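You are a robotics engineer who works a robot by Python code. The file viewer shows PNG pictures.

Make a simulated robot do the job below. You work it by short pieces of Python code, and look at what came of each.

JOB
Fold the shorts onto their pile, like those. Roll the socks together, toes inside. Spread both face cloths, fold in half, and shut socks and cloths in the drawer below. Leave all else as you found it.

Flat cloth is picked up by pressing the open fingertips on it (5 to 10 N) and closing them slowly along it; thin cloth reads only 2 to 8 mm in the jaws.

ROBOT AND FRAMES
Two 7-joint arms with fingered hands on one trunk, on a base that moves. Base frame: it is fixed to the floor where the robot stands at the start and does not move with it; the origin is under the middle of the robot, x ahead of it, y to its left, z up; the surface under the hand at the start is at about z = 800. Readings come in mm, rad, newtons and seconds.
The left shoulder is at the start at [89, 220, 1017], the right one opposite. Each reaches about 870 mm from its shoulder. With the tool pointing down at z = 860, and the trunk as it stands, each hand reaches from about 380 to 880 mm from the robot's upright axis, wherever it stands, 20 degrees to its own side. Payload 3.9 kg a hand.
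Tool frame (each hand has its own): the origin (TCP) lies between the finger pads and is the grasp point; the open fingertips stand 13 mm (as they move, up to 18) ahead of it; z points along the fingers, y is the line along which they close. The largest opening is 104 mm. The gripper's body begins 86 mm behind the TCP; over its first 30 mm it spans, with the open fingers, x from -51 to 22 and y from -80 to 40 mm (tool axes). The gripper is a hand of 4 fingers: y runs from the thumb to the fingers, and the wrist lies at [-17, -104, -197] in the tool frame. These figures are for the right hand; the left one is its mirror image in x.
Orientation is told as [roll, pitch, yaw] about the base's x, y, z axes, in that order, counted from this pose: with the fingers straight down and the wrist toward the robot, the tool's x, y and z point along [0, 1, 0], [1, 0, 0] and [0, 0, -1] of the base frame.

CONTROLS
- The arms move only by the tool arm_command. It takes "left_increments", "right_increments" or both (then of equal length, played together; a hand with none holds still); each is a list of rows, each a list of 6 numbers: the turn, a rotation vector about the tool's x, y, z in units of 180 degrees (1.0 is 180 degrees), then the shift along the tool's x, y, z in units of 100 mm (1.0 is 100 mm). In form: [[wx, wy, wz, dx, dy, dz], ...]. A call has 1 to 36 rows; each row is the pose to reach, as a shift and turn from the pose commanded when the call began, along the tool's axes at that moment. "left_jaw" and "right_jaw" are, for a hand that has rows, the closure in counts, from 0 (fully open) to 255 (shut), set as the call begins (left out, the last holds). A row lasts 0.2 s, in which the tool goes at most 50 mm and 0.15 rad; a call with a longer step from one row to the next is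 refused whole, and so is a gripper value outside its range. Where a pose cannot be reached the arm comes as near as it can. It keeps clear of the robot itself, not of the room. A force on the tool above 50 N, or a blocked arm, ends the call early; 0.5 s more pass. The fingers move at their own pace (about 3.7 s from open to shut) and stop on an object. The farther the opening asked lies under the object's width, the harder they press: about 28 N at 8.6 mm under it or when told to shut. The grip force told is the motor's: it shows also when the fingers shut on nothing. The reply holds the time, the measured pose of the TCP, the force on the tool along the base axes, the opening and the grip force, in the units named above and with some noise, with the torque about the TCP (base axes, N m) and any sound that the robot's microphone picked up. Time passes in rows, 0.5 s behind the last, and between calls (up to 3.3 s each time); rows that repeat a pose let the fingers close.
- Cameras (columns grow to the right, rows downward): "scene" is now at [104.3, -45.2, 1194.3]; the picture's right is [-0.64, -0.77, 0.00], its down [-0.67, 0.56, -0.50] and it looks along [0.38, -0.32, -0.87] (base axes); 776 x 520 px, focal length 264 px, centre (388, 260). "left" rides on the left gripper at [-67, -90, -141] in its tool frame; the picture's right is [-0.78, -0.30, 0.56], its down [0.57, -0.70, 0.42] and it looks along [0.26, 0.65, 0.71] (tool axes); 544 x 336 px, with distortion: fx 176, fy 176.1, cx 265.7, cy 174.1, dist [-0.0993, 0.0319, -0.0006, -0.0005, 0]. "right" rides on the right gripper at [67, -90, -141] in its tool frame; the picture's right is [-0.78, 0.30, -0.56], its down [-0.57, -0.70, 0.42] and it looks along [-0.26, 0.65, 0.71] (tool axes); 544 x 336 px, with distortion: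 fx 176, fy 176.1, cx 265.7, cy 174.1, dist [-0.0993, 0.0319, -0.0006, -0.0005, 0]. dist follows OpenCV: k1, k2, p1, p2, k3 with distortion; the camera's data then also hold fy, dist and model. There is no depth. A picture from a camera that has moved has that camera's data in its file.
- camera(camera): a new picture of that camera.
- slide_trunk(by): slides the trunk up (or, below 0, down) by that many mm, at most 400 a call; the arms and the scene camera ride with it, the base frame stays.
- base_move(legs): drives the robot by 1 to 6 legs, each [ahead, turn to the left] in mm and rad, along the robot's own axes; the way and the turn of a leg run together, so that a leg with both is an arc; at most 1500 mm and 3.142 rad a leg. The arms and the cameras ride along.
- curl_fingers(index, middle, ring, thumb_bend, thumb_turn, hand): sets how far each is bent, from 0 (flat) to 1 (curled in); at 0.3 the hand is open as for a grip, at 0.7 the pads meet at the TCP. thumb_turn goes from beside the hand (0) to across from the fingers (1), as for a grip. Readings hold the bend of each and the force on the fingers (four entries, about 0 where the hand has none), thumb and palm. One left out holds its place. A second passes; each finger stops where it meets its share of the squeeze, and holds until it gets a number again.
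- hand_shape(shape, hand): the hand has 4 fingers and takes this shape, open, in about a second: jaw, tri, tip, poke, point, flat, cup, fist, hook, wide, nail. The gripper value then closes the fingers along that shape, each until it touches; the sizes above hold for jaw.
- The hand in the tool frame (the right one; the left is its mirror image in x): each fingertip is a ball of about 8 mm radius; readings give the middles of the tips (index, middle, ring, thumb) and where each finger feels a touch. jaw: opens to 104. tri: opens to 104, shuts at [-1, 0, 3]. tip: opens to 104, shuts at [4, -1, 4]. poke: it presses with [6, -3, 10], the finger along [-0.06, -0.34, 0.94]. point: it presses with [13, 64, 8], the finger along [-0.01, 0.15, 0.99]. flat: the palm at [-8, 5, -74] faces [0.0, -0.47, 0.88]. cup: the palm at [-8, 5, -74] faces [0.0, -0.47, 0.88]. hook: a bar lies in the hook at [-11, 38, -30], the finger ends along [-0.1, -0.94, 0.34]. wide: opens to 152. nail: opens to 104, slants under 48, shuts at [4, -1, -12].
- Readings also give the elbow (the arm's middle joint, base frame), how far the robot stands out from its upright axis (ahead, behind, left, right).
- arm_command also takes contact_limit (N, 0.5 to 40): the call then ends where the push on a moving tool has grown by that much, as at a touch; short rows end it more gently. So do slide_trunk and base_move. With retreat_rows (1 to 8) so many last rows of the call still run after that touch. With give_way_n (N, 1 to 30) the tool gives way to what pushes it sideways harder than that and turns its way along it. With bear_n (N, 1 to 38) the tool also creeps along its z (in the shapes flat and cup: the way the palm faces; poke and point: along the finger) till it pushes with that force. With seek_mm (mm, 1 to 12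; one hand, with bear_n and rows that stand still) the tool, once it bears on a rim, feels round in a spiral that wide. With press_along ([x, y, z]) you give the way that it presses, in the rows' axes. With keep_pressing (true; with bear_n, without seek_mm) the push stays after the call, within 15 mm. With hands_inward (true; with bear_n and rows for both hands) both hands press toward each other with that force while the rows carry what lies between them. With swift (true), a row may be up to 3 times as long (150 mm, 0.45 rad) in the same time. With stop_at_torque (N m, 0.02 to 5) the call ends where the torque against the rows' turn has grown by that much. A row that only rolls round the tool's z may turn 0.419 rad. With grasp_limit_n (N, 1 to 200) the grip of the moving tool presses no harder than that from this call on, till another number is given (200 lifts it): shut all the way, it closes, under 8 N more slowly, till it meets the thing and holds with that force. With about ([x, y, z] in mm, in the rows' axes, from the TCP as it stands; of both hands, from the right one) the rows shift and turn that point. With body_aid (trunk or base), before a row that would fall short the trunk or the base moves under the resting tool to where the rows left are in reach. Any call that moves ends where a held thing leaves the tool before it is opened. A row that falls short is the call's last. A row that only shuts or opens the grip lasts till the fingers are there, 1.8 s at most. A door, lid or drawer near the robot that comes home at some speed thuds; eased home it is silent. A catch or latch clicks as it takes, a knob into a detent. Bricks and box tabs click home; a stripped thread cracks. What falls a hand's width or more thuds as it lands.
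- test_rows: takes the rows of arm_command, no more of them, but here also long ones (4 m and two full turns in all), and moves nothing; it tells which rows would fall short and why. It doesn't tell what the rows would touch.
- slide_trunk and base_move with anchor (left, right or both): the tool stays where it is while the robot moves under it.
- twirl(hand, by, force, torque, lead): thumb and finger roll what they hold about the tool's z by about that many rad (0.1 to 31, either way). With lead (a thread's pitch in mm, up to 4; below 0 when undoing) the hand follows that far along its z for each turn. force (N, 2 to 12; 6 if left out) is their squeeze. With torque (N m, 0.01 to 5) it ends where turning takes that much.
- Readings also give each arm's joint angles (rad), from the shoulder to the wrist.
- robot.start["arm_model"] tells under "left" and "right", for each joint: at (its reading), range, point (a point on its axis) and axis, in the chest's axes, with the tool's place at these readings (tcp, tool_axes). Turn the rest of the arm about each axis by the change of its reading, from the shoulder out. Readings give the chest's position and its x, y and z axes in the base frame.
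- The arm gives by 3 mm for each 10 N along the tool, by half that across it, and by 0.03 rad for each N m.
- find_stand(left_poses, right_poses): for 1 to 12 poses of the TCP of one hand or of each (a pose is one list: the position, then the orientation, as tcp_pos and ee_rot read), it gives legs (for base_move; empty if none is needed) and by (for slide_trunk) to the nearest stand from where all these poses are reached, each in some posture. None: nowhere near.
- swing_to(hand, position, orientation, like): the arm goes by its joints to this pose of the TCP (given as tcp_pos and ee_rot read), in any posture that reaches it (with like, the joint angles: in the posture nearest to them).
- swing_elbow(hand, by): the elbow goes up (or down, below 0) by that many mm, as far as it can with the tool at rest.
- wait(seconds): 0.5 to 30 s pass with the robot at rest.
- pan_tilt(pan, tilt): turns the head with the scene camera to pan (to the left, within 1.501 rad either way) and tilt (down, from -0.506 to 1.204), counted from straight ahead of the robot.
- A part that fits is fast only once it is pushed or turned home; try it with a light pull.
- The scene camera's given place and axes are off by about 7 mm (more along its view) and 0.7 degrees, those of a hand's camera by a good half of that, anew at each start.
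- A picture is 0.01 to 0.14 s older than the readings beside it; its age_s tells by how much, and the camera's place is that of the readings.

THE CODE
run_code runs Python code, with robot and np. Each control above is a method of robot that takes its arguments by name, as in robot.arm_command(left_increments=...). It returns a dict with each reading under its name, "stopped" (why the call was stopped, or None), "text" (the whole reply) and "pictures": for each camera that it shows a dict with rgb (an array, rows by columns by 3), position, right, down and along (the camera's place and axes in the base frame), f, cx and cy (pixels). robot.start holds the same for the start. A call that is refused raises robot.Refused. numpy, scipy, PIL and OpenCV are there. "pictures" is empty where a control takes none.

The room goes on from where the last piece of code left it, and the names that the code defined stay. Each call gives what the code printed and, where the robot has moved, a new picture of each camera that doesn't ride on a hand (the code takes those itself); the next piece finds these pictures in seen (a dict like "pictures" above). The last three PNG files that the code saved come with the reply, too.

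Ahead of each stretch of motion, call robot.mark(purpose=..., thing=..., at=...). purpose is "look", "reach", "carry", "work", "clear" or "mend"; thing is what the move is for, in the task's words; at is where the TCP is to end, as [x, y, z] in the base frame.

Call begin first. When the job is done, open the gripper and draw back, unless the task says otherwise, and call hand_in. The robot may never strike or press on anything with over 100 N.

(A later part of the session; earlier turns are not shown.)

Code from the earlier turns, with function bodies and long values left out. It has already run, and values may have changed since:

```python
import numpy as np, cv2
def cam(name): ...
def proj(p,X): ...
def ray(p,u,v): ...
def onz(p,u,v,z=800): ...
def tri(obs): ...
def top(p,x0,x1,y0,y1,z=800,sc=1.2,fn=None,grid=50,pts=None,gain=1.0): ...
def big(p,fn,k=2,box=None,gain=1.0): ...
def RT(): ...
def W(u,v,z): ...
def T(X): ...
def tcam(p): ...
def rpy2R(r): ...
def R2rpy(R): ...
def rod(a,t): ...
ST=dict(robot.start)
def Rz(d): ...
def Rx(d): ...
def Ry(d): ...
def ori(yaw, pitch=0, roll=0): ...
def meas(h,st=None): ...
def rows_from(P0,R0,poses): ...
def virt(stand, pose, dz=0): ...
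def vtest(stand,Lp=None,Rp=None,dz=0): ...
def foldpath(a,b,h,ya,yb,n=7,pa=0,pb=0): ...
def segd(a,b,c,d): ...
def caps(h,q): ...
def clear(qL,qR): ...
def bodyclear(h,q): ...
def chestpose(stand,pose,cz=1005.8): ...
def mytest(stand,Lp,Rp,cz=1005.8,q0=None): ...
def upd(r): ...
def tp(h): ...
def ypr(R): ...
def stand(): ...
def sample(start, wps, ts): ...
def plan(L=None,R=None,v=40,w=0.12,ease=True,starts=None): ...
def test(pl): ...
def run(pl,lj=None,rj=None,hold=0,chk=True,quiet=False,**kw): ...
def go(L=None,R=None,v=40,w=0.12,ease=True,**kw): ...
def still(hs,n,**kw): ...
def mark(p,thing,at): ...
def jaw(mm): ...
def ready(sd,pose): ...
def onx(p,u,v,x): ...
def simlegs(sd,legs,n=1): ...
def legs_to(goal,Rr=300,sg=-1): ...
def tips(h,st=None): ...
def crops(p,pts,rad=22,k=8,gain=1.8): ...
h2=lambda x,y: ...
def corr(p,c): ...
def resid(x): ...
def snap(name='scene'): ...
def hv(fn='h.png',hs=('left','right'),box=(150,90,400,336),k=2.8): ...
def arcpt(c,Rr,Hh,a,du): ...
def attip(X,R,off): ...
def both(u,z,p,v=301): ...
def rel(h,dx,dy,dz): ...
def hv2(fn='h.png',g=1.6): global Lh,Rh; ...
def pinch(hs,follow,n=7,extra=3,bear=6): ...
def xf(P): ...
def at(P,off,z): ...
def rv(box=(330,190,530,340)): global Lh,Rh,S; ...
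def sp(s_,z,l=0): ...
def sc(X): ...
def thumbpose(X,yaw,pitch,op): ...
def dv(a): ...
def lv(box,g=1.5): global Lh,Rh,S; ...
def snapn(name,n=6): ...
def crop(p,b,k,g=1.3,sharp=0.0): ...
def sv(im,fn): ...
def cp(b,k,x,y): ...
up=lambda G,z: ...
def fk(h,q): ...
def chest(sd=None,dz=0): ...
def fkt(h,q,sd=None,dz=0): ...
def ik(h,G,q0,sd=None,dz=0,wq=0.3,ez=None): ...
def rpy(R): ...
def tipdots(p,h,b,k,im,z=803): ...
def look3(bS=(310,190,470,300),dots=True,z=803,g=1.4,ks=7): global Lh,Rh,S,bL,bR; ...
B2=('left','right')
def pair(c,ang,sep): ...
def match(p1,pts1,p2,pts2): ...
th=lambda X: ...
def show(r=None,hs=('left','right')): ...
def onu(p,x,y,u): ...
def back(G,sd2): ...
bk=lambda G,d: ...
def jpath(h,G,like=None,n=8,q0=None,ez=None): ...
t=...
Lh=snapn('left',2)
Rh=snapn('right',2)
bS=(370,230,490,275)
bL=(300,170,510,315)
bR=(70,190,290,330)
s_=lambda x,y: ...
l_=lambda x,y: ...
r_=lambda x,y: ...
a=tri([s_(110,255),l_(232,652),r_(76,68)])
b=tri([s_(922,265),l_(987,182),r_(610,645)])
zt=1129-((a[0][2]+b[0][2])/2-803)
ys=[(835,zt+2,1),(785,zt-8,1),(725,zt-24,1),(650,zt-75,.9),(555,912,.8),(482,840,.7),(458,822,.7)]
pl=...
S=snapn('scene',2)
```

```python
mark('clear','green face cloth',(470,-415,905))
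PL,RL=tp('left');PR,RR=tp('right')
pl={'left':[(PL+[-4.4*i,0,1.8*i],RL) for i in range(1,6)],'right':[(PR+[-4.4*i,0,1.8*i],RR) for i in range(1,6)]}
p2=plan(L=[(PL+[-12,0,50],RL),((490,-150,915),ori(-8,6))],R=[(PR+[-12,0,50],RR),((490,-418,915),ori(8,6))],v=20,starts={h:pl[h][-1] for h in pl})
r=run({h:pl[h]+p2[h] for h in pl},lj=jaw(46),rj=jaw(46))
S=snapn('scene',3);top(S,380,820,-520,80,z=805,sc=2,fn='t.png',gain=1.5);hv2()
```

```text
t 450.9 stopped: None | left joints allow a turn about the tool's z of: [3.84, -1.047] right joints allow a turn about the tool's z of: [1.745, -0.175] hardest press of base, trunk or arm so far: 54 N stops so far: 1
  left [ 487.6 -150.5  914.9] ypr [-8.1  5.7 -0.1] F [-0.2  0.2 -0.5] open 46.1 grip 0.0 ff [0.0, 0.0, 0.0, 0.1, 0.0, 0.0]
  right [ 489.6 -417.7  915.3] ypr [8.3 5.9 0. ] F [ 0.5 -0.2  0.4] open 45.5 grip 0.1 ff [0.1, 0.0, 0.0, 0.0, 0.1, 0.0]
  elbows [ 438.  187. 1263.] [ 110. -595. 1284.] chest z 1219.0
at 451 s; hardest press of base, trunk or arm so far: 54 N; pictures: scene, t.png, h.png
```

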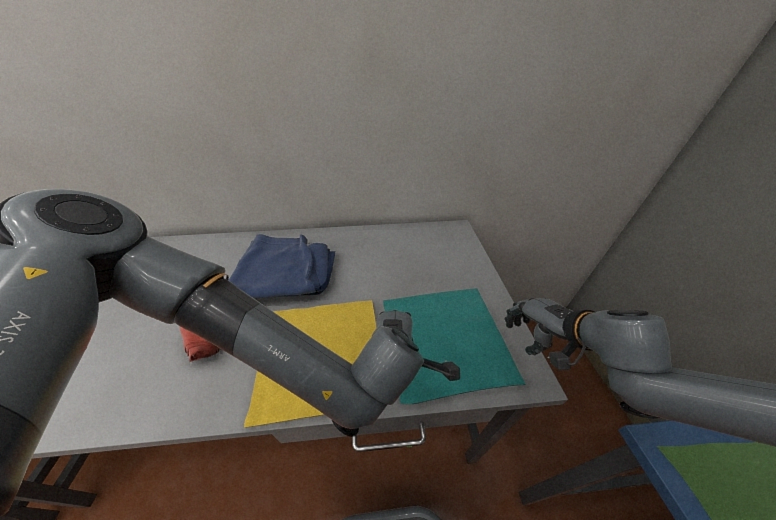

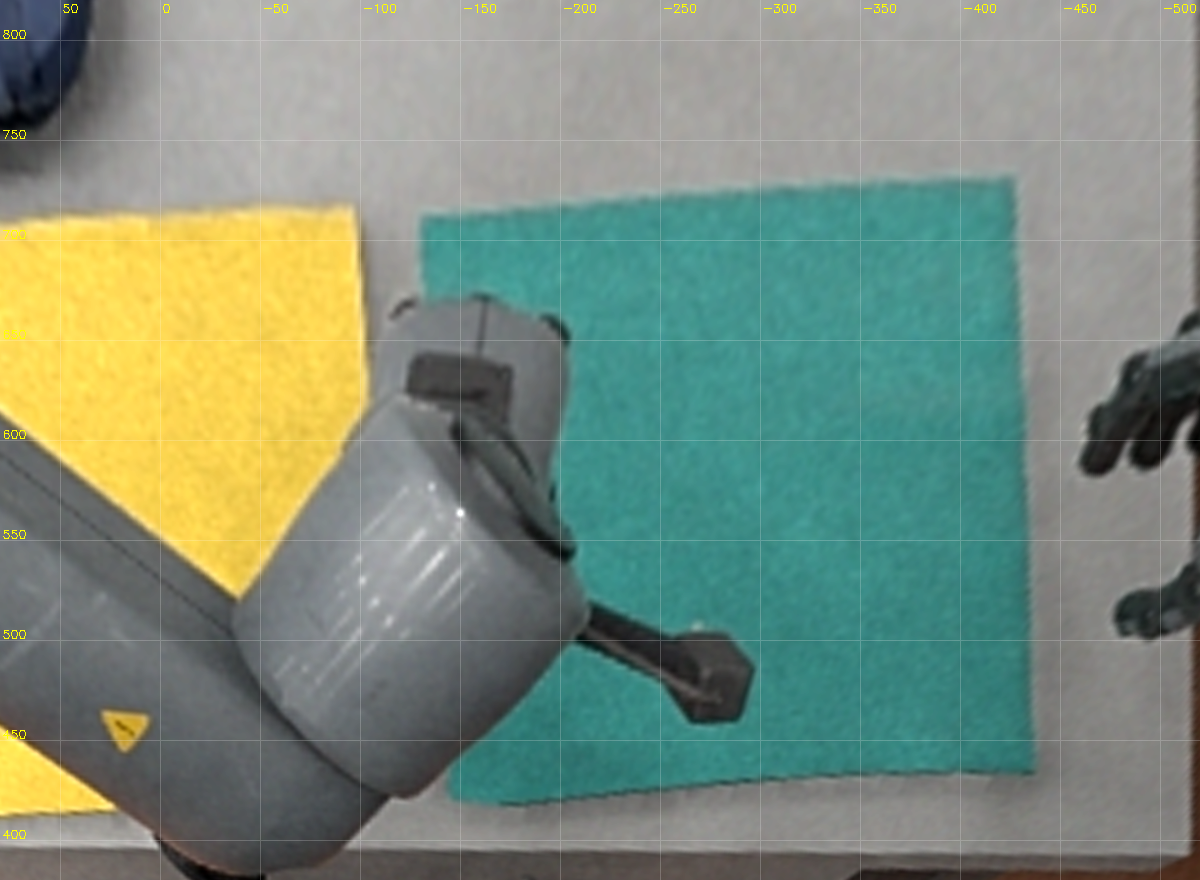

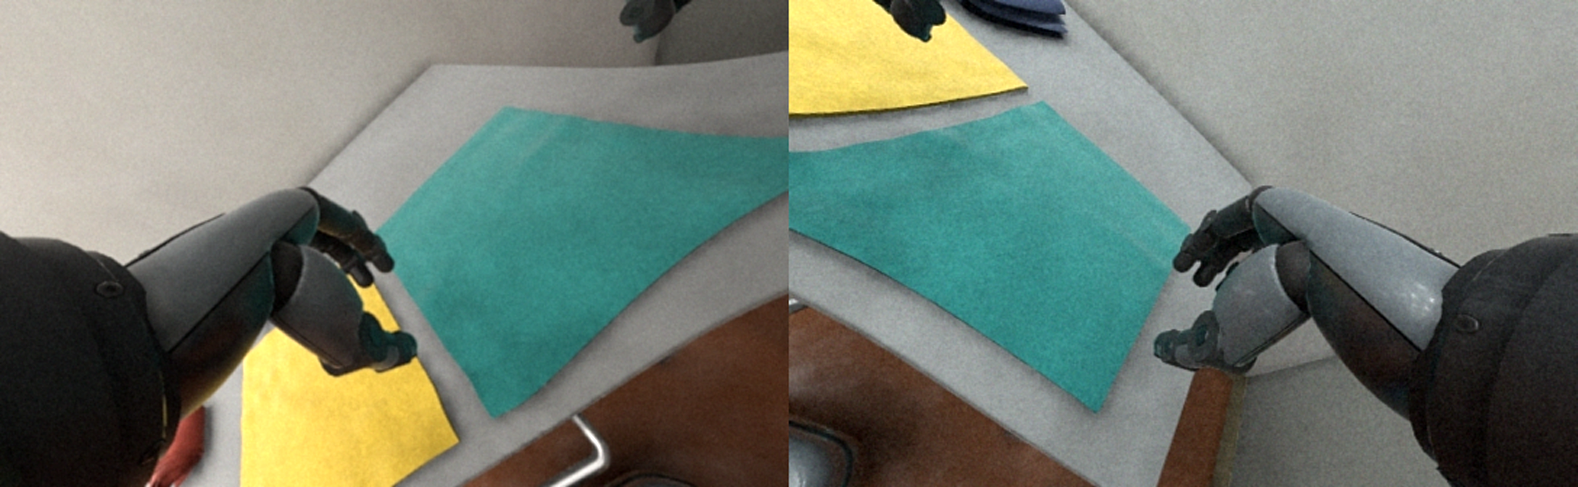

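```python
c145=lambda x,y:((x+.5)/1.45-.5,(y+.5)/1.45-.5)
print('Lcam NL,FR',onz(Lh,*c145(497,417),805).round(1),onz(Lh,*c145(505,106),805).round(1),'Rcam NR,FL',onz(Rh,*c145(1098-789,412),805).round(1),onz(Rh,*c145(1044-789,101),805).round(1))
GL=(np.array([567,-170,820.]),ori(3.3,3));GR=(np.array([581,-402,820.]),ori(3.3,3))
mark('reach','green face cloth',GR[0])
r=go(L=[up(GL,35)],R=[up(GR,35)],v=26,lj=jaw(44),rj=jaw(44))
S=snapn('scene',2);Lh=snapn('left',2);Rh=snapn('right',2)
ims=[top(p,390,760,-470,-100,z=805,sc=2,gain=1.5,pts=list(tips('left'))+list(tips('right'))) for p in (Lh,Rh)];sv(np.hstack(ims),'t.png')
```

```text
Lcam NL,FR [ 413.9 -151.6  805. ] [ 721.  -425.5  805. ] Rcam NR,FL [ 432.3 -437.6  805. ] [ 707.6 -128.2  805. ]
t 452.6 stopped: None | left joints allow a turn about the tool's z of: [3.665, -1.396] right joints allow a turn about the tool's z of: [0.0, 0.0] hardest press of base, trunk or arm so far: 54 N stops so far: 1
  left [ 567.9 -168.9  854.9] ypr [3.8 3.2 0.1] F [-0.5  0.1 -0.1] open 45.2 grip 0.0 ff [0.1, 0.0, 0.0, 0.0, 0.0, 0.0]
  right [ 579.6 -402.3  856.9] ypr [ 3.2  3.1 -0.1] F [0.  0.2 0.3] open 44.7 grip 0.1 ff [0.0, 0.1, 0.0, 0.0, 0.0, 0.0]
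  elbows [ 443.  146. 1217.] [ 303. -502. 1342.] chest z 1218.6
at 453 s; hardest press of base, trunk or arm so far: 54 N; pictures: scene, t.png
```

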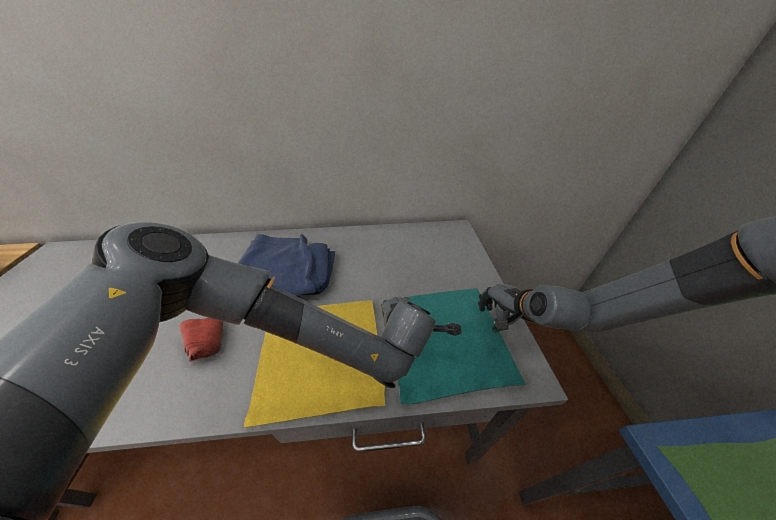

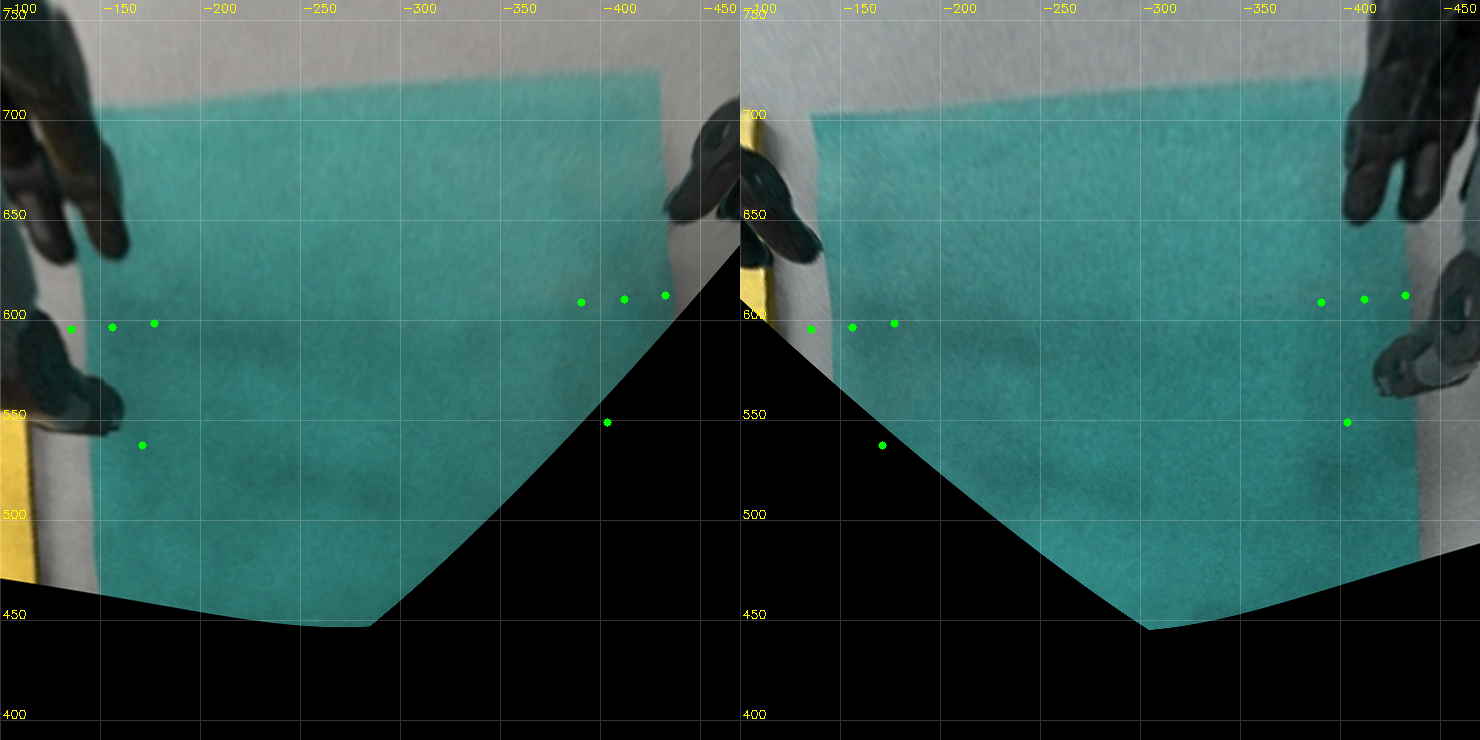

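```python
print(ST['left_joint angles'],ST['right_joint angles'])
GL=(np.array([562.5,-173,819.]),ori(3.3,3));GR=(np.array([578.5,-403,819.]),ori(3.3,3))
def foldpath(vl,vr,u0,zt,ue=428):
    lift=[(u0+12,880,3),(u0+50,945,5),(u0+92,zt+24,8)]
    lay=[(u0+84,zt+3,8),(u0+40,zt-7,10),(u0-15,zt-24,14),(ue+72,zt-68,20),(ue+22,832,26),(ue,823,28)]
    f=lambda ys:dict(L=[((u,vl,z),ori(-0.3*p,p)) for u,z,p in ys],R=[((u,vr,z),ori(0.3*p,p)) for u,z,p in ys])
    return f(lift),f(lay)
li,la=foldpath(-173,-404,570,936)
t=test(plan(L=[GL]+li['L']+la['L'],R=[GR]+li['R']+la['R'],v=20));print(t[:400]);assert 'every' in t
r=go(L=[GL],R=[GR],v=14)
r=still(B2,4,bear_n=8);print(tips('left'),tips('right'))
r=pinch(B2,0,n=6,extra=4,bear=8)
S=snapn('scene',2);top(S,380,820,-520,80,z=805,sc=2,fn='t.png',gain=1.5);hv2()
```

```text
[1.524, 0.431, -1.923, 1.862, 0.642, -1.271, 2.187] [-1.157, 2.559, 0.26, 1.855, -0.487, -0.312, 2.843]
right hand would fall short: row 1, 2, 3, 4, 23, 24, 25, 26, 27 (row 1: joint 1, 2 at its end (1 is at the shoulder); short by 16.0 mm and 0.0 rad; another posture of the arm reaches the last pose; with body_aid the robot looks for a place from which the rows are in reach)
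Traceback (most recent call last):
  File "code159", line 9, in <module>
    t=test(plan(L=[GL]+li['L']+la['L'],R=[GR]+li['R']+la['R'],v=20));print(t[:400]);assert 'every' in t
                                                                                           ^^^^^^^^^^^^
AssertionError
at 453 s; hardest press of base, trunk or arm so far: 54 N; pictures: scene
```

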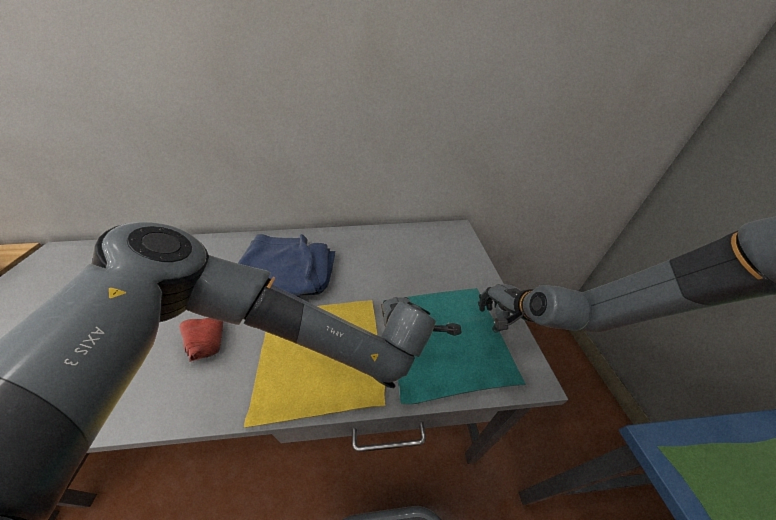

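```python
mark('mend','green face cloth',GR[0])
P,R=tp('right')
r=go(R=[(P+[0,0,60],R)],v=30)
r=upd(robot.base_move(legs=[[-140,0]],anchor='left'));show(r);print(stand())
q0=np.array(ST['right_joint angles']);Gp=((570,-403,910),GR[1]);Gp=(np.array(Gp[0],float),Gp[1])
for ez in (1080,1130,1180):
    q,e,pts,m=ik('right',Gp,[1.0,0.9,-1.1,1.9,1.2,-0.9,0.6],ez=ez)
    pa=np.array([fkt('right',q0+(q-q0)*t)[0] for t in np.linspace(0,1,21)]);print(q.round(2),round(e,2),pts[3].round(),round(m,2),pa.min(0).round(),pa.max(0).round())
```

```text
t 453.9 stopped: None | right joints allow a turn about the tool's z of: [1.047, -0.175] hardest press of base, trunk or arm so far: 54 N stops so far: 1
  right [ 581.3 -401.3  915.6] ypr [3.3 3.1 0.1] F [ 0.6 -0.1  0.3] open 44.7 grip 0.0 ff [0.1, 0.0, 0.0, 0.0, 0.1, 0.0]
  elbows [ 444.  146. 1218.] [ 268. -512. 1375.] chest z 1219.5
t 457.7 stopped: None | hardest press of base, trunk or arm so far: 54 N stops so far: 1
  left [ 567.4 -170.2  855. ] ypr [3.6 3.1 0. ] F [-0.5  0.1  0.1] open 45.2 grip 0.1 ff [0.0, 0.1, 0.0, 0.0, 0.0, 0.0]
  right [ 439.9 -403.8  914.8] ypr [3.1 3.1 0.1] F [ 0.4 -0.4  0.5] open 44.7 grip 0.0 ff [0.0, 0.0, 0.1, 0.1, 0.1, 0.0]
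  elbows [ 303.  116. 1204.] [ 125. -514. 1375.] chest z 1218.6
(np.float64(-74.7038910631092), np.float64(-88.66560020679448), 0.10143621650081597)
[ 0.4  1.  -0.5  1.8  0.7 -1.   0.6] 0.0 [ 124. -537. 1080.] 0.76 [ 440. -637.  910.] [ 570. -403. 1042.]
[ 0.6  1.2 -0.8  1.8  0.8 -0.9  0.8] 0.0 [ 132. -558. 1130.] 0.74 [ 440. -625.  910.] [ 570. -403. 1031.]
[ 0.8  1.3 -1.1  1.8  0.8 -0.7  0.9] 0.0 [ 144. -566. 1180.] 0.73 [ 440. -620.  910.] [ 570. -403. 1022.]
at 458 s; hardest press of base, trunk or arm so far: 54 N; pictures: scene
```

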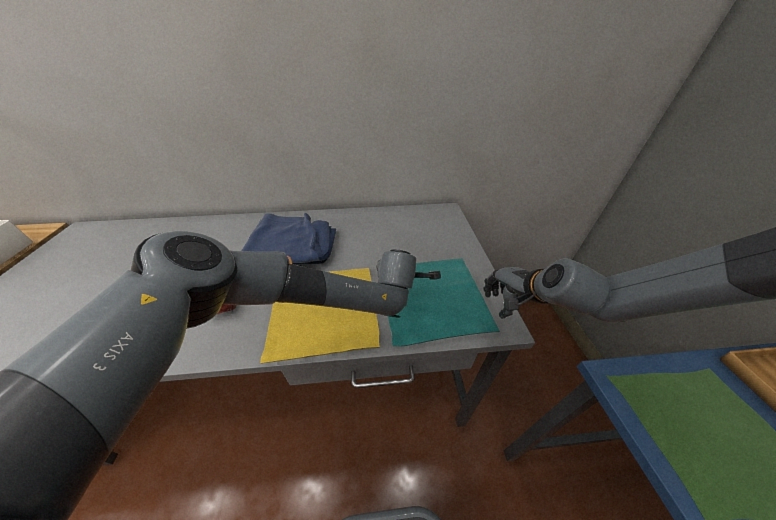

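```python
r=upd(robot.swing_to(hand='right',position=[float(x) for x in W(*Gp[0])],orientation=rpy(Gp[1]),like=[0.45,1.0,-0.55,1.8,0.7,-1.0,0.62]));show(r);print(ST['left_joint angles'],ST['right_joint angles'])
li,la=foldpath(-173,-404,570,936)
t=test(plan(L=[GL]+li['L']+la['L'],R=[GR]+li['R']+la['R'],v=20));print(t[:400])
S=snapn('scene',2);Lh=snapn('left',2);Rh=snapn('right',2)
ims=[top(p,390,760,-470,-100,z=805,sc=1.4,gain=1.5,pts=[GL[0],GR[0]]) for p in (Lh,S,Rh)];sv(np.hstack(ims),'t.png')
```

```text
t 461.2 stopped: None | hardest press of base, trunk or arm so far: 54 N stops so far: 1
  left [ 567.6 -170.2  855. ] ypr [3.6 3.1 0.1] F [-0.7  0.3 -0.1] open 45.2 grip 0.1 ff [0.0, 0.1, 0.0, 0.1, 0.0, 0.0]
  right [ 569.9 -403.2  909.6] ypr [3.1 3.  0.2] F [ 0.3 -0.1  0.5] open 44.7 grip 0.1 ff [0.0, 0.0, 0.1, 0.0, 0.1, 0.0]
  elbows [ 303.  116. 1204.] [ 125. -542. 1087.] chest z 1218.3
[1.506, 0.325, -1.892, 1.356, 0.799, -0.986, 1.871] [0.442, 1.019, -0.559, 1.754, 0.703, -0.988, 0.635]
every row is in reach
at 461 s; hardest press of base, trunk or arm so far: 54 N; pictures: scene, t.png
```

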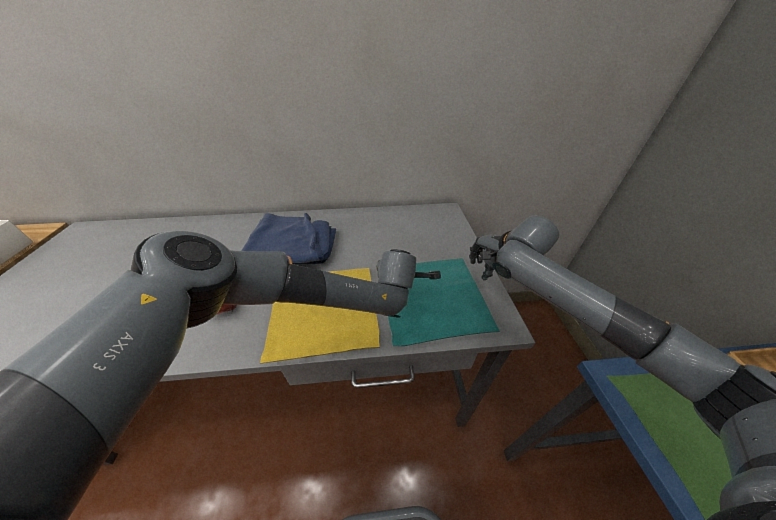

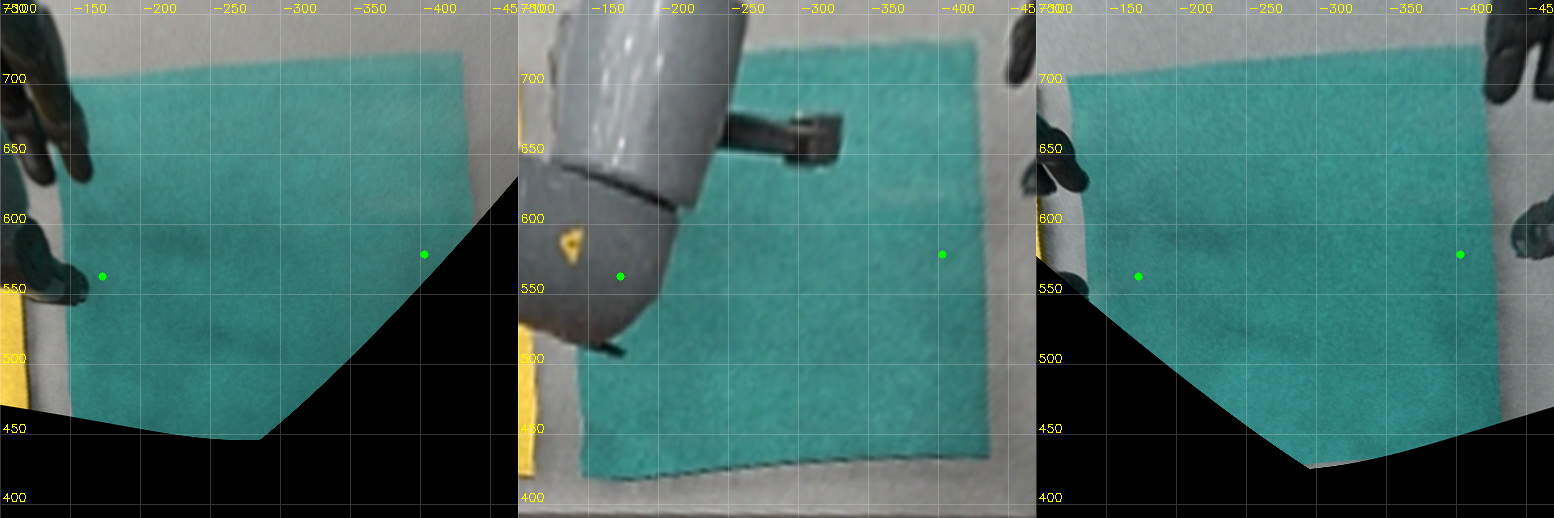

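```python
GR=(np.array([581,-400,819.]),ori(3.3,3))
mark('reach','green face cloth',GR[0])
r=go(L=[up(GL,20),GL],R=[up(GR,25),GR],v=22)
r=still(B2,4,bear_n=8);print(tips('left'),tips('right'))
r=pinch(B2,0,n=6,extra=4,bear=8)
S=snapn('scene',2);top(S,380,820,-520,80,z=805,sc=2,fn='t.png',gain=1.5);hv2()
```

```text
t 462.9 stopped: None | left joints allow a turn about the tool's z of: [1.745, -0.873] right joints allow a turn about the tool's z of: [0.873, -1.396] hardest press of base, trunk or arm so far: 54 N stops so far: 1
  left [ 563.  -173.   819.1] ypr [ 3.2  3.1 -0. ] F [-0.2  0.2 -0.3] open 45.2 grip 0.1 ff [0.1, 0.0, 0.0, 0.1, 0.0, 0.0]
  right [ 581.3 -399.8  818.9] ypr [ 3.6  2.8 -0.3] F [ 0.6 -0.1  0.2] open 44.7 grip 0.1 ff [0.0, 0.0, 0.1, 0.1, 0.0, 0.0]
  elbows [ 298.  107. 1178.] [ 132. -512. 1052.] chest z 1218.4
t 463.9 stopped: None | left joints allow a turn about the tool's z of: [1.571, -0.873] right joints allow a turn about the tool's z of: [0.873, -1.396] hardest press of base, trunk or arm so far: 54 N stops so far: 1
  left [ 562.3 -173.4  815.4] ypr [ 3.1  3.1 -0.1] F [-0.6  0.6  6.6] open 45.2 grip 0.0 ff [0.0, 0.0, 0.1, 0.0, 0.0, 0.1]
  right [ 581.5 -399.2  813.6] ypr [ 3.6  2.9 -0.3] F [-0.4 -0.6  6.8] open 44.9 grip 0.0 ff [0.0, 0.0, 0.0, 0.0, 0.0, 0.0]
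  elbows [ 297.  106. 1174.] [ 133. -509. 1050.] chest z 1218.7
[[ 592.8 -181.8  813.1]
 [ 591.  -161.   812.9]
 [ 590.3 -140.7  816.6]
 [ 531.8 -175.1  810.1]] [[ 610.8 -387.2  811. ]
 [ 612.4 -408.7  811.5]
 [ 614.3 -429.6  815.5]
 [ 550.9 -400.8  809.4]]
t 468.6 stopped: None | left joints allow a turn about the tool's z of: [1.571, -0.873] right joints allow a turn about the tool's z of: [0.873, -1.396] hardest press of base, trunk or arm so far: 54 N stops so far: 1
  left [ 562.6 -173.8  815.5] ypr [ 3.1  3.5 -0.1] F [-0.5 -1.1  8.3] open 0.0 grip 27.8 ff [0.0, 0.0, 0.0, 0.0, 0.0, 0.0]
  right [ 581.7 -398.9  814.2] ypr [ 3.6  3.2 -0.2] F [0.3 0.1 6.9] open 0.0 grip 28.0 ff [0.1, 0.0, 0.1, 0.0, 0.0, 0.0]
  elbows [ 297.  106. 1173.] [ 133. -509. 1049.] chest z 1218.5
at 469 s; hardest press of base, trunk or arm so far: 54 N; pictures: scene, t.png, h.png
```

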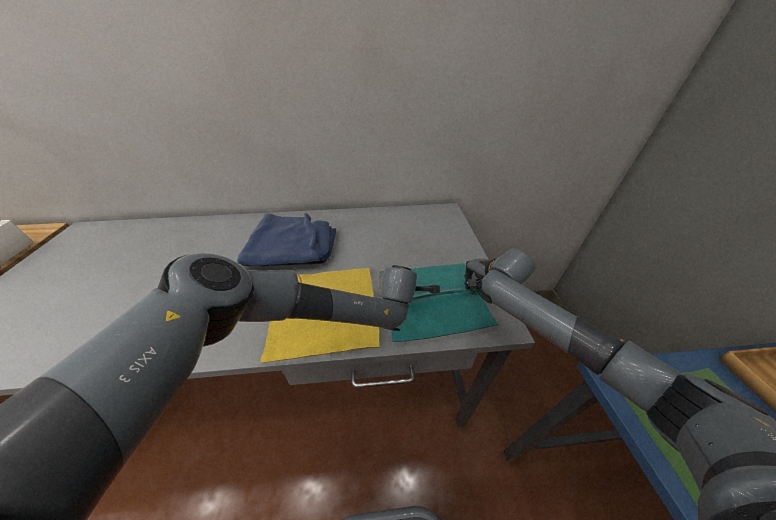

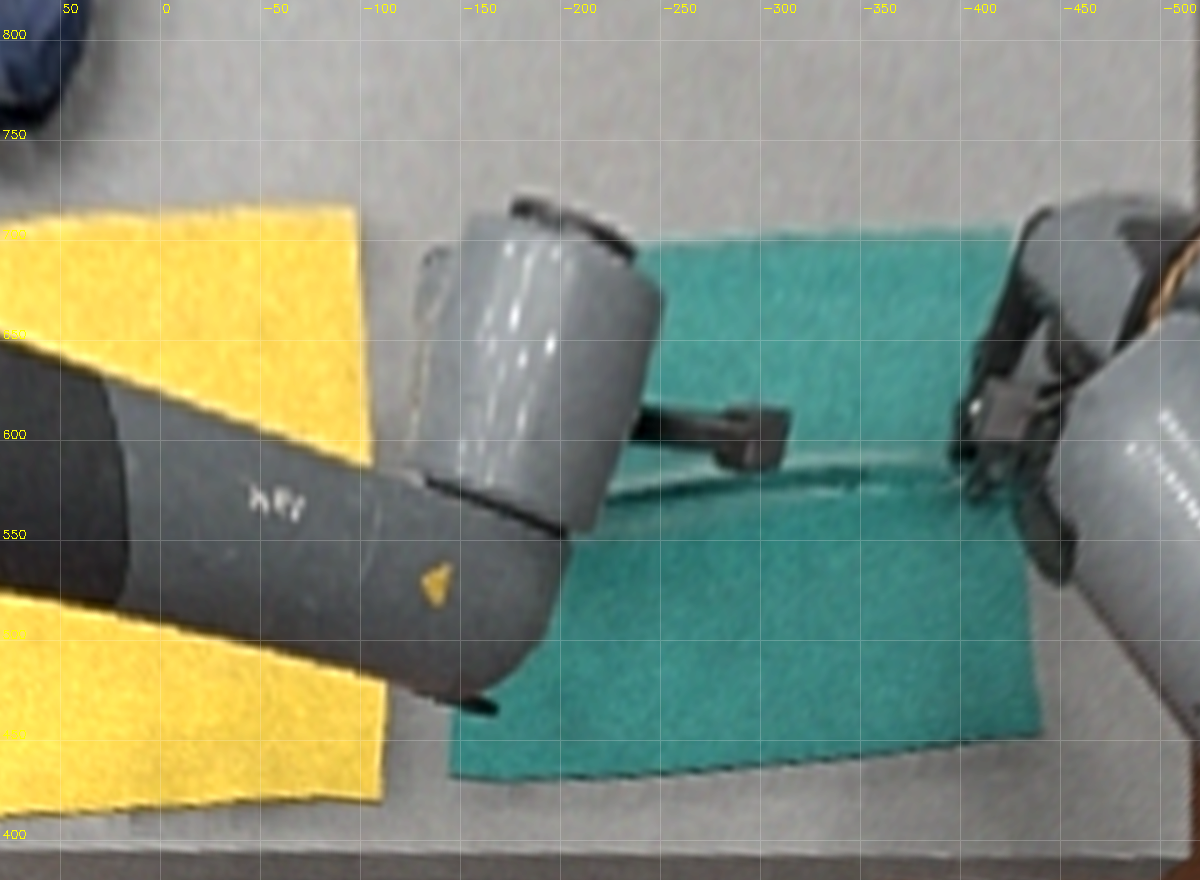

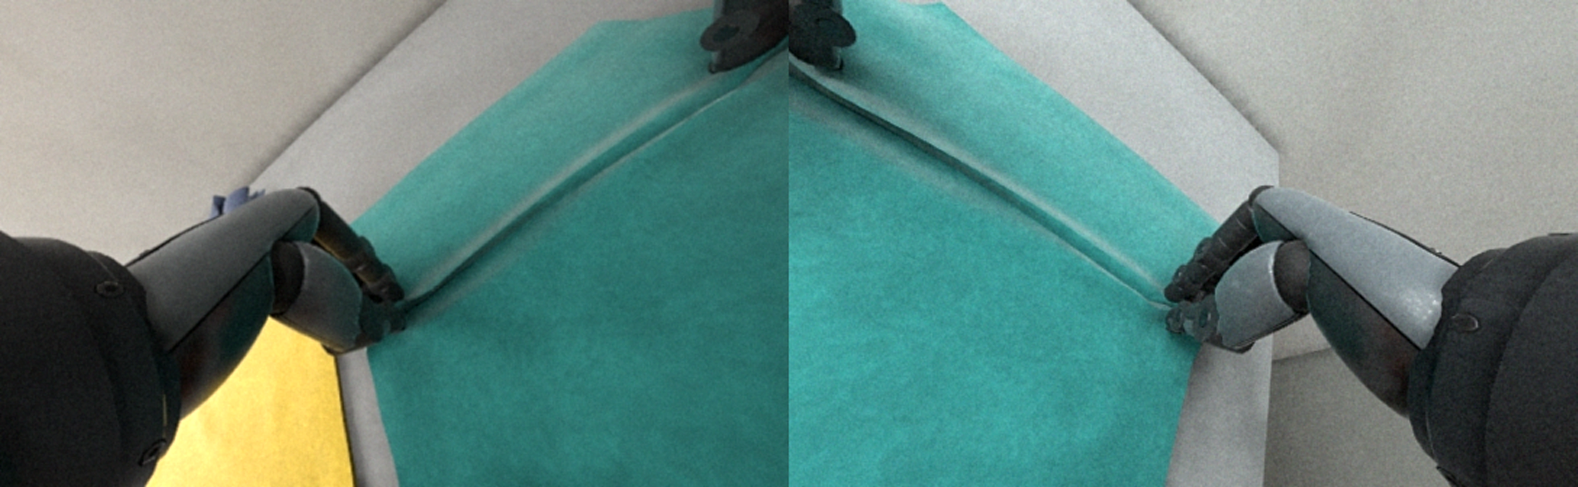

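```python
li,la=foldpath(-173,-402,570,936)
mark('work','fold the green face cloth',(662,-402,960))
r=go(**li,v=20,hold=1)
S=snapn('scene',2);sv(crop(S,(350,190,550,350),6,1.9,0.6),'s0.png');hv2()
```

```text
t 471.3 stopped: None | left joints allow a turn about the tool's z of: [0.524, -0.524] right joints allow a turn about the tool's z of: [1.047, -1.222] hardest press of base, trunk or arm so far: 54 N stops so far: 1
  left [ 663.9 -172.1  954.2] ypr [-2.   7.7  0.2] F [-0.7 -2.1  0. ] open 0.0 grip 28.0 ff [0.1, 0.0, 0.0, 0.0, 0.0, 0.0]
  right [ 662.5 -402.2  954.3] ypr [2.2 7.7 0.1] F [0.3 2.2 0.2] open 0.0 grip 28.8 ff [0.1, 0.1, 0.1, 0.0, 0.0, 0.0]
  elbows [ 303.   96. 1232.] [ 192. -499. 1095.] chest z 1217.3
at 474 s; hardest press of base, trunk or arm so far: 54 N; pictures: scene, s0.png, h.png
```

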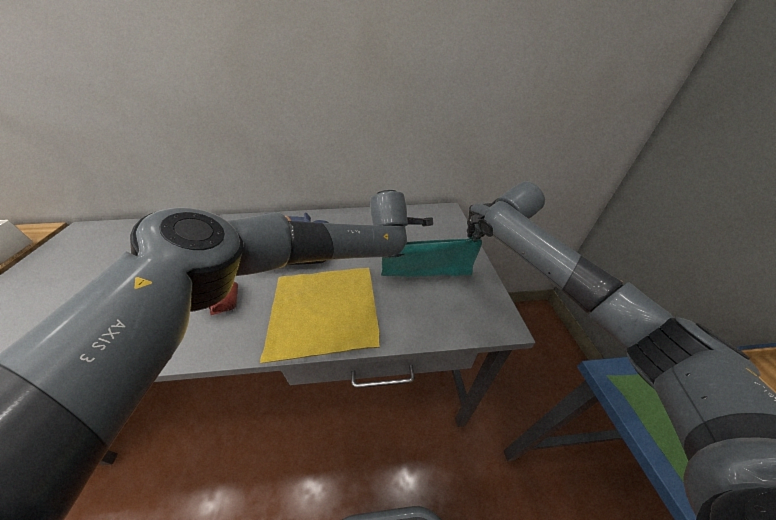

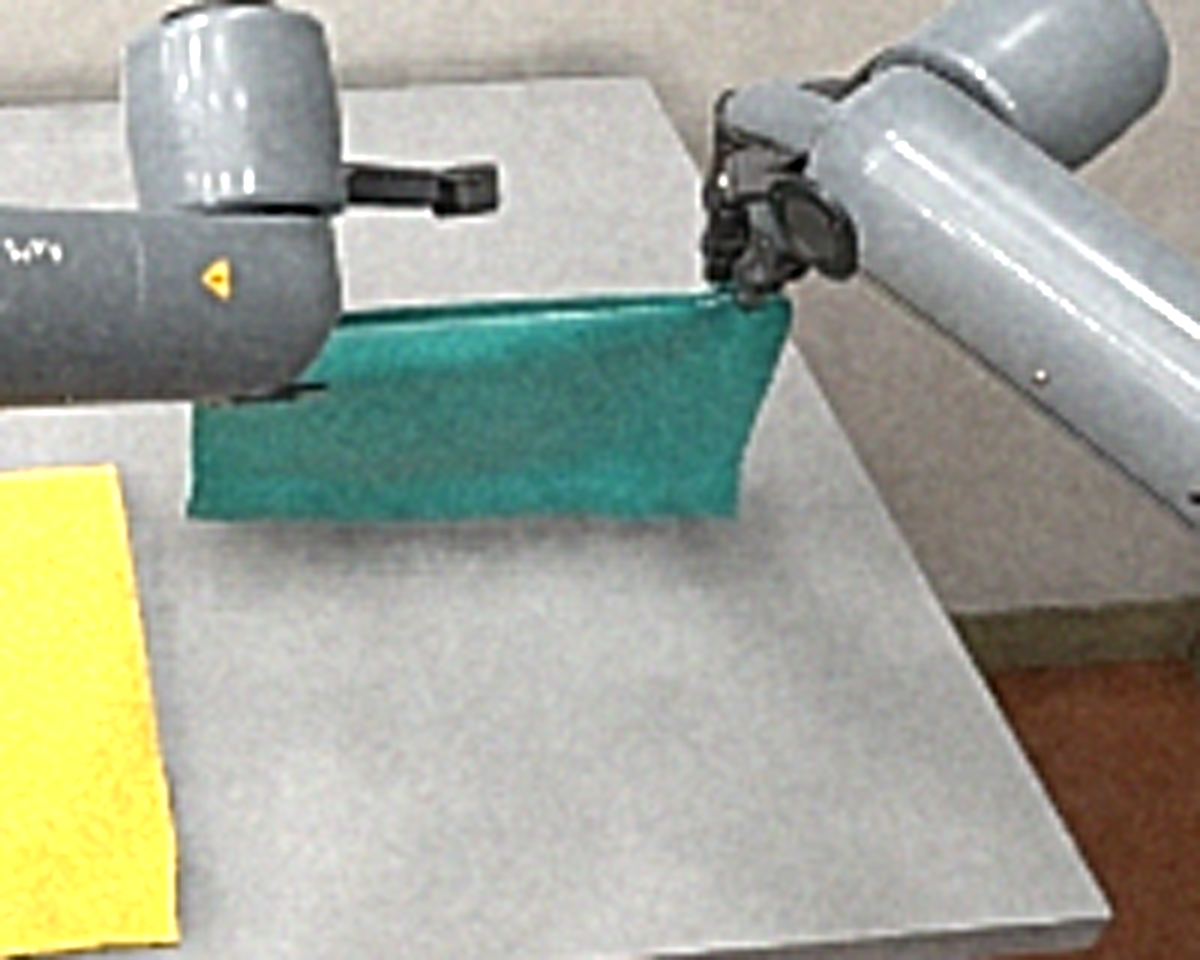

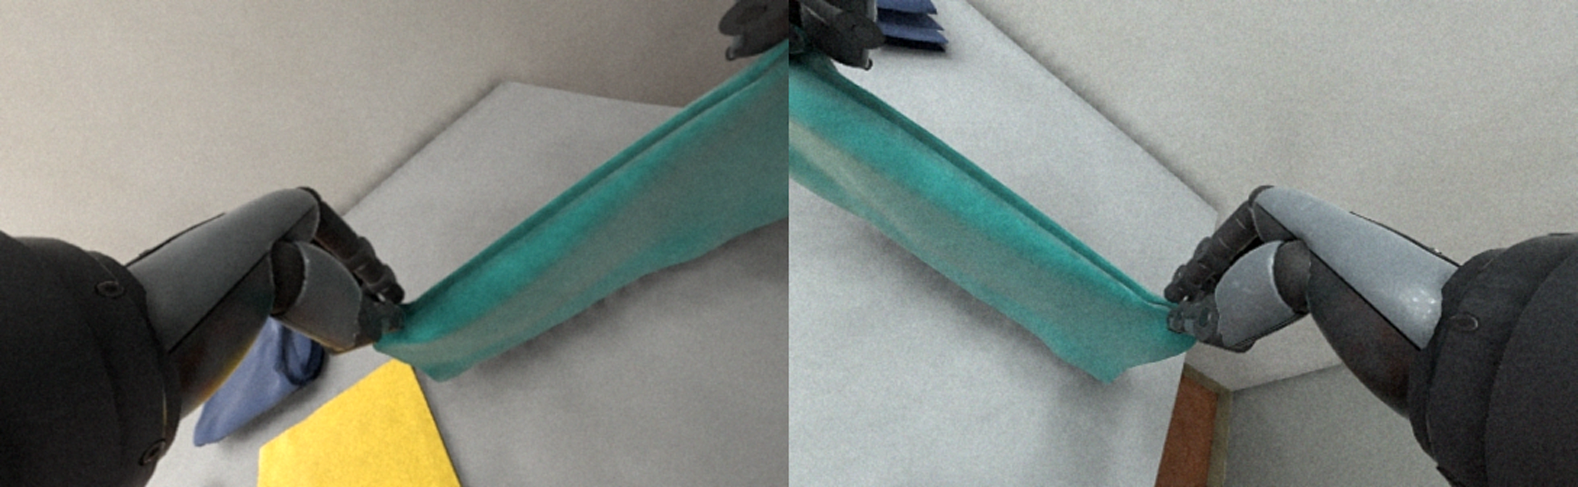

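```python
a=tri([(S,*cp((350,190),6,738,517)),(Rh,*c145(1112-789,382))]);b=tri([(S,*cp((350,190),6,188,517)),(Lh,*c145(438,381))]);print(a,b)
zt=954-((a[0][2]+b[0][2])/2-803);print(zt);zt=float(np.clip(zt,915,945))
li,la=foldpath(-173,-402,570,zt)
mark('work','fold the green face cloth',(428,-402,823))
r=go(**la,v=18)
S=snapn('scene',2);top(S,380,820,-520,80,z=808,sc=2,fn='t.png',gain=1.5);hv2()
```

```text
(array([ 648.4, -434.6,  797.7]), [2.7766038630929097, 2.7766038630928613]) (array([ 649.9, -136.4,  824.2]), [3.142547731796484, 3.1425477317964425])
946.0438732620781
t 477.4 stopped: None | left joints allow a turn about the tool's z of: [4.712, -1.745] right joints allow a turn about the tool's z of: [0.873, -5.061] hardest press of base, trunk or arm so far: 54 N stops so far: 1
  left [ 427.3 -172.6  824.8] ypr [-8.3 27.9 -0.5] F [ 0.2 -1.4  3.4] open 0.0 grip 27.8 ff [0.0, 0.0, 0.0, 0.0, 0.1, 0.1]
  right [ 428.  -403.7  823.7] ypr [ 8.5 28.1  0.1] F [1.4 1.2 3.4] open 0.0 grip 28.0 ff [0.1, 0.0, 0.0, 0.0, 0.0, 0.0]
  elbows [ 291.  150. 1152.] [ -90. -499. 1010.] chest z 1219.1
at 477 s; hardest press of base, trunk or arm so far: 54 N; pictures: scene, t.png, h.png
```

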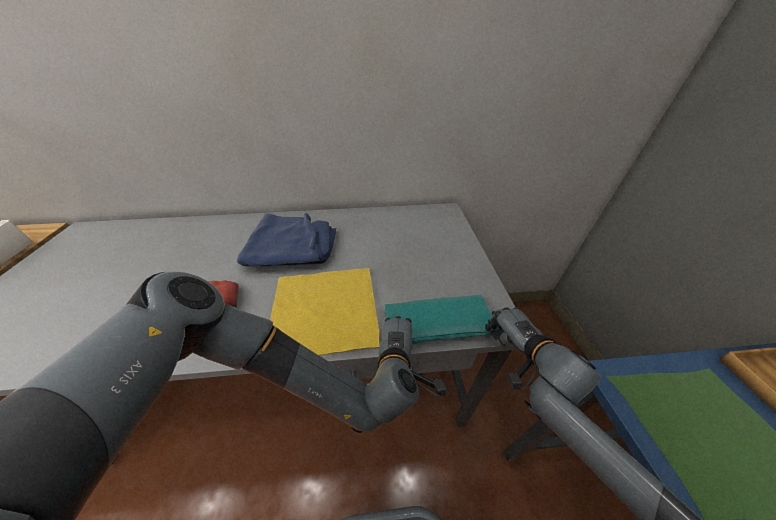

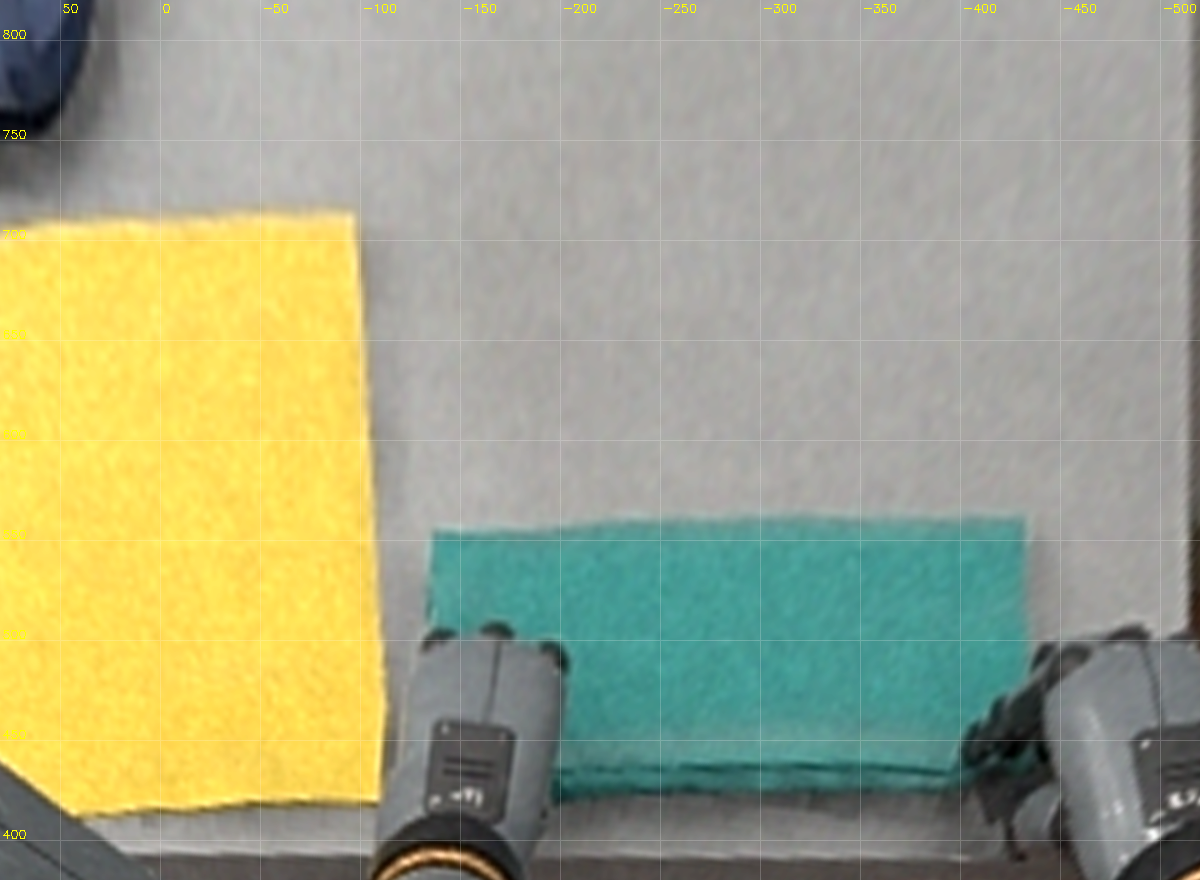

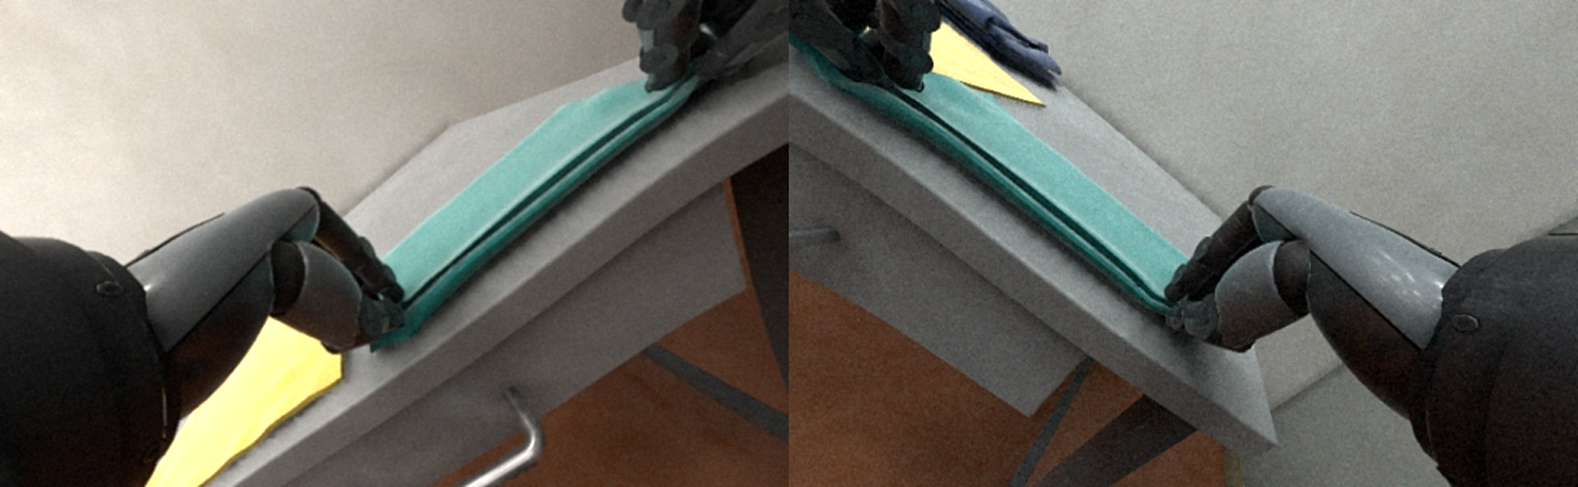

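```python
mark('clear','green face cloth',(470,-400,900))
PL,RL=tp('left');PR,RR=tp('right')
pl={'left':[(PL+[-3.2*i,0,1.9*i],RL) for i in range(1,6)],'right':[(PR+[-3.2*i,0,1.9*i],RR) for i in range(1,6)]}
p2=plan(L=[(PL+[-14,0,45],RL),((470,-70,905),ori(-15,12))],R=[(PR+[-14,0,45],RR),((475,-440,900),ori(25,12))],v=22,starts={h:pl[h][-1] for h in pl})
r=run({h:pl[h]+p2[h] for h in pl},lj=jaw(38),rj=jaw(38))
S=snapn('scene',4);Lh=snapn('left',4);Rh=snapn('right',4)
top(S,380,680,-520,-60,z=808,sc=2.6,fn='t.png',gain=1.6)
sv(crop(Lh,(240,60,544,300),4,1.7,0.6),'l.png');sv(crop(Rh,(0,60,304,300),4,1.7,0.6),'r.png')
```

```text
t 480.6 stopped: None | left joints allow a turn about the tool's z of: [6.283, -1.745] right joints allow a turn about the tool's z of: [2.618, 0.0] hardest press of base, trunk or arm so far: 54 N stops so far: 1
  left [470.5 -69.8 903.6] ypr [-15.1  11.8   0.2] F [-0.9 -0.5  0.2] open 38.3 grip 0.1 ff [0.0, 0.0, 0.0, 0.0, 0.0, 0.1]
  right [ 475.4 -440.   899. ] ypr [25.1 12.1 -0.3] F [0.5 0.2 0.8] open 37.7 grip 0.1 ff [0.0, 0.0, 0.0, 0.0, 0.0, 0.0]
  elbows [ 267.  266. 1266.] [  48. -600. 1225.] chest z 1218.7
at 481 s; hardest press of base, trunk or arm so far: 54 N; pictures: scene, t.png, l.png, r.png
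```

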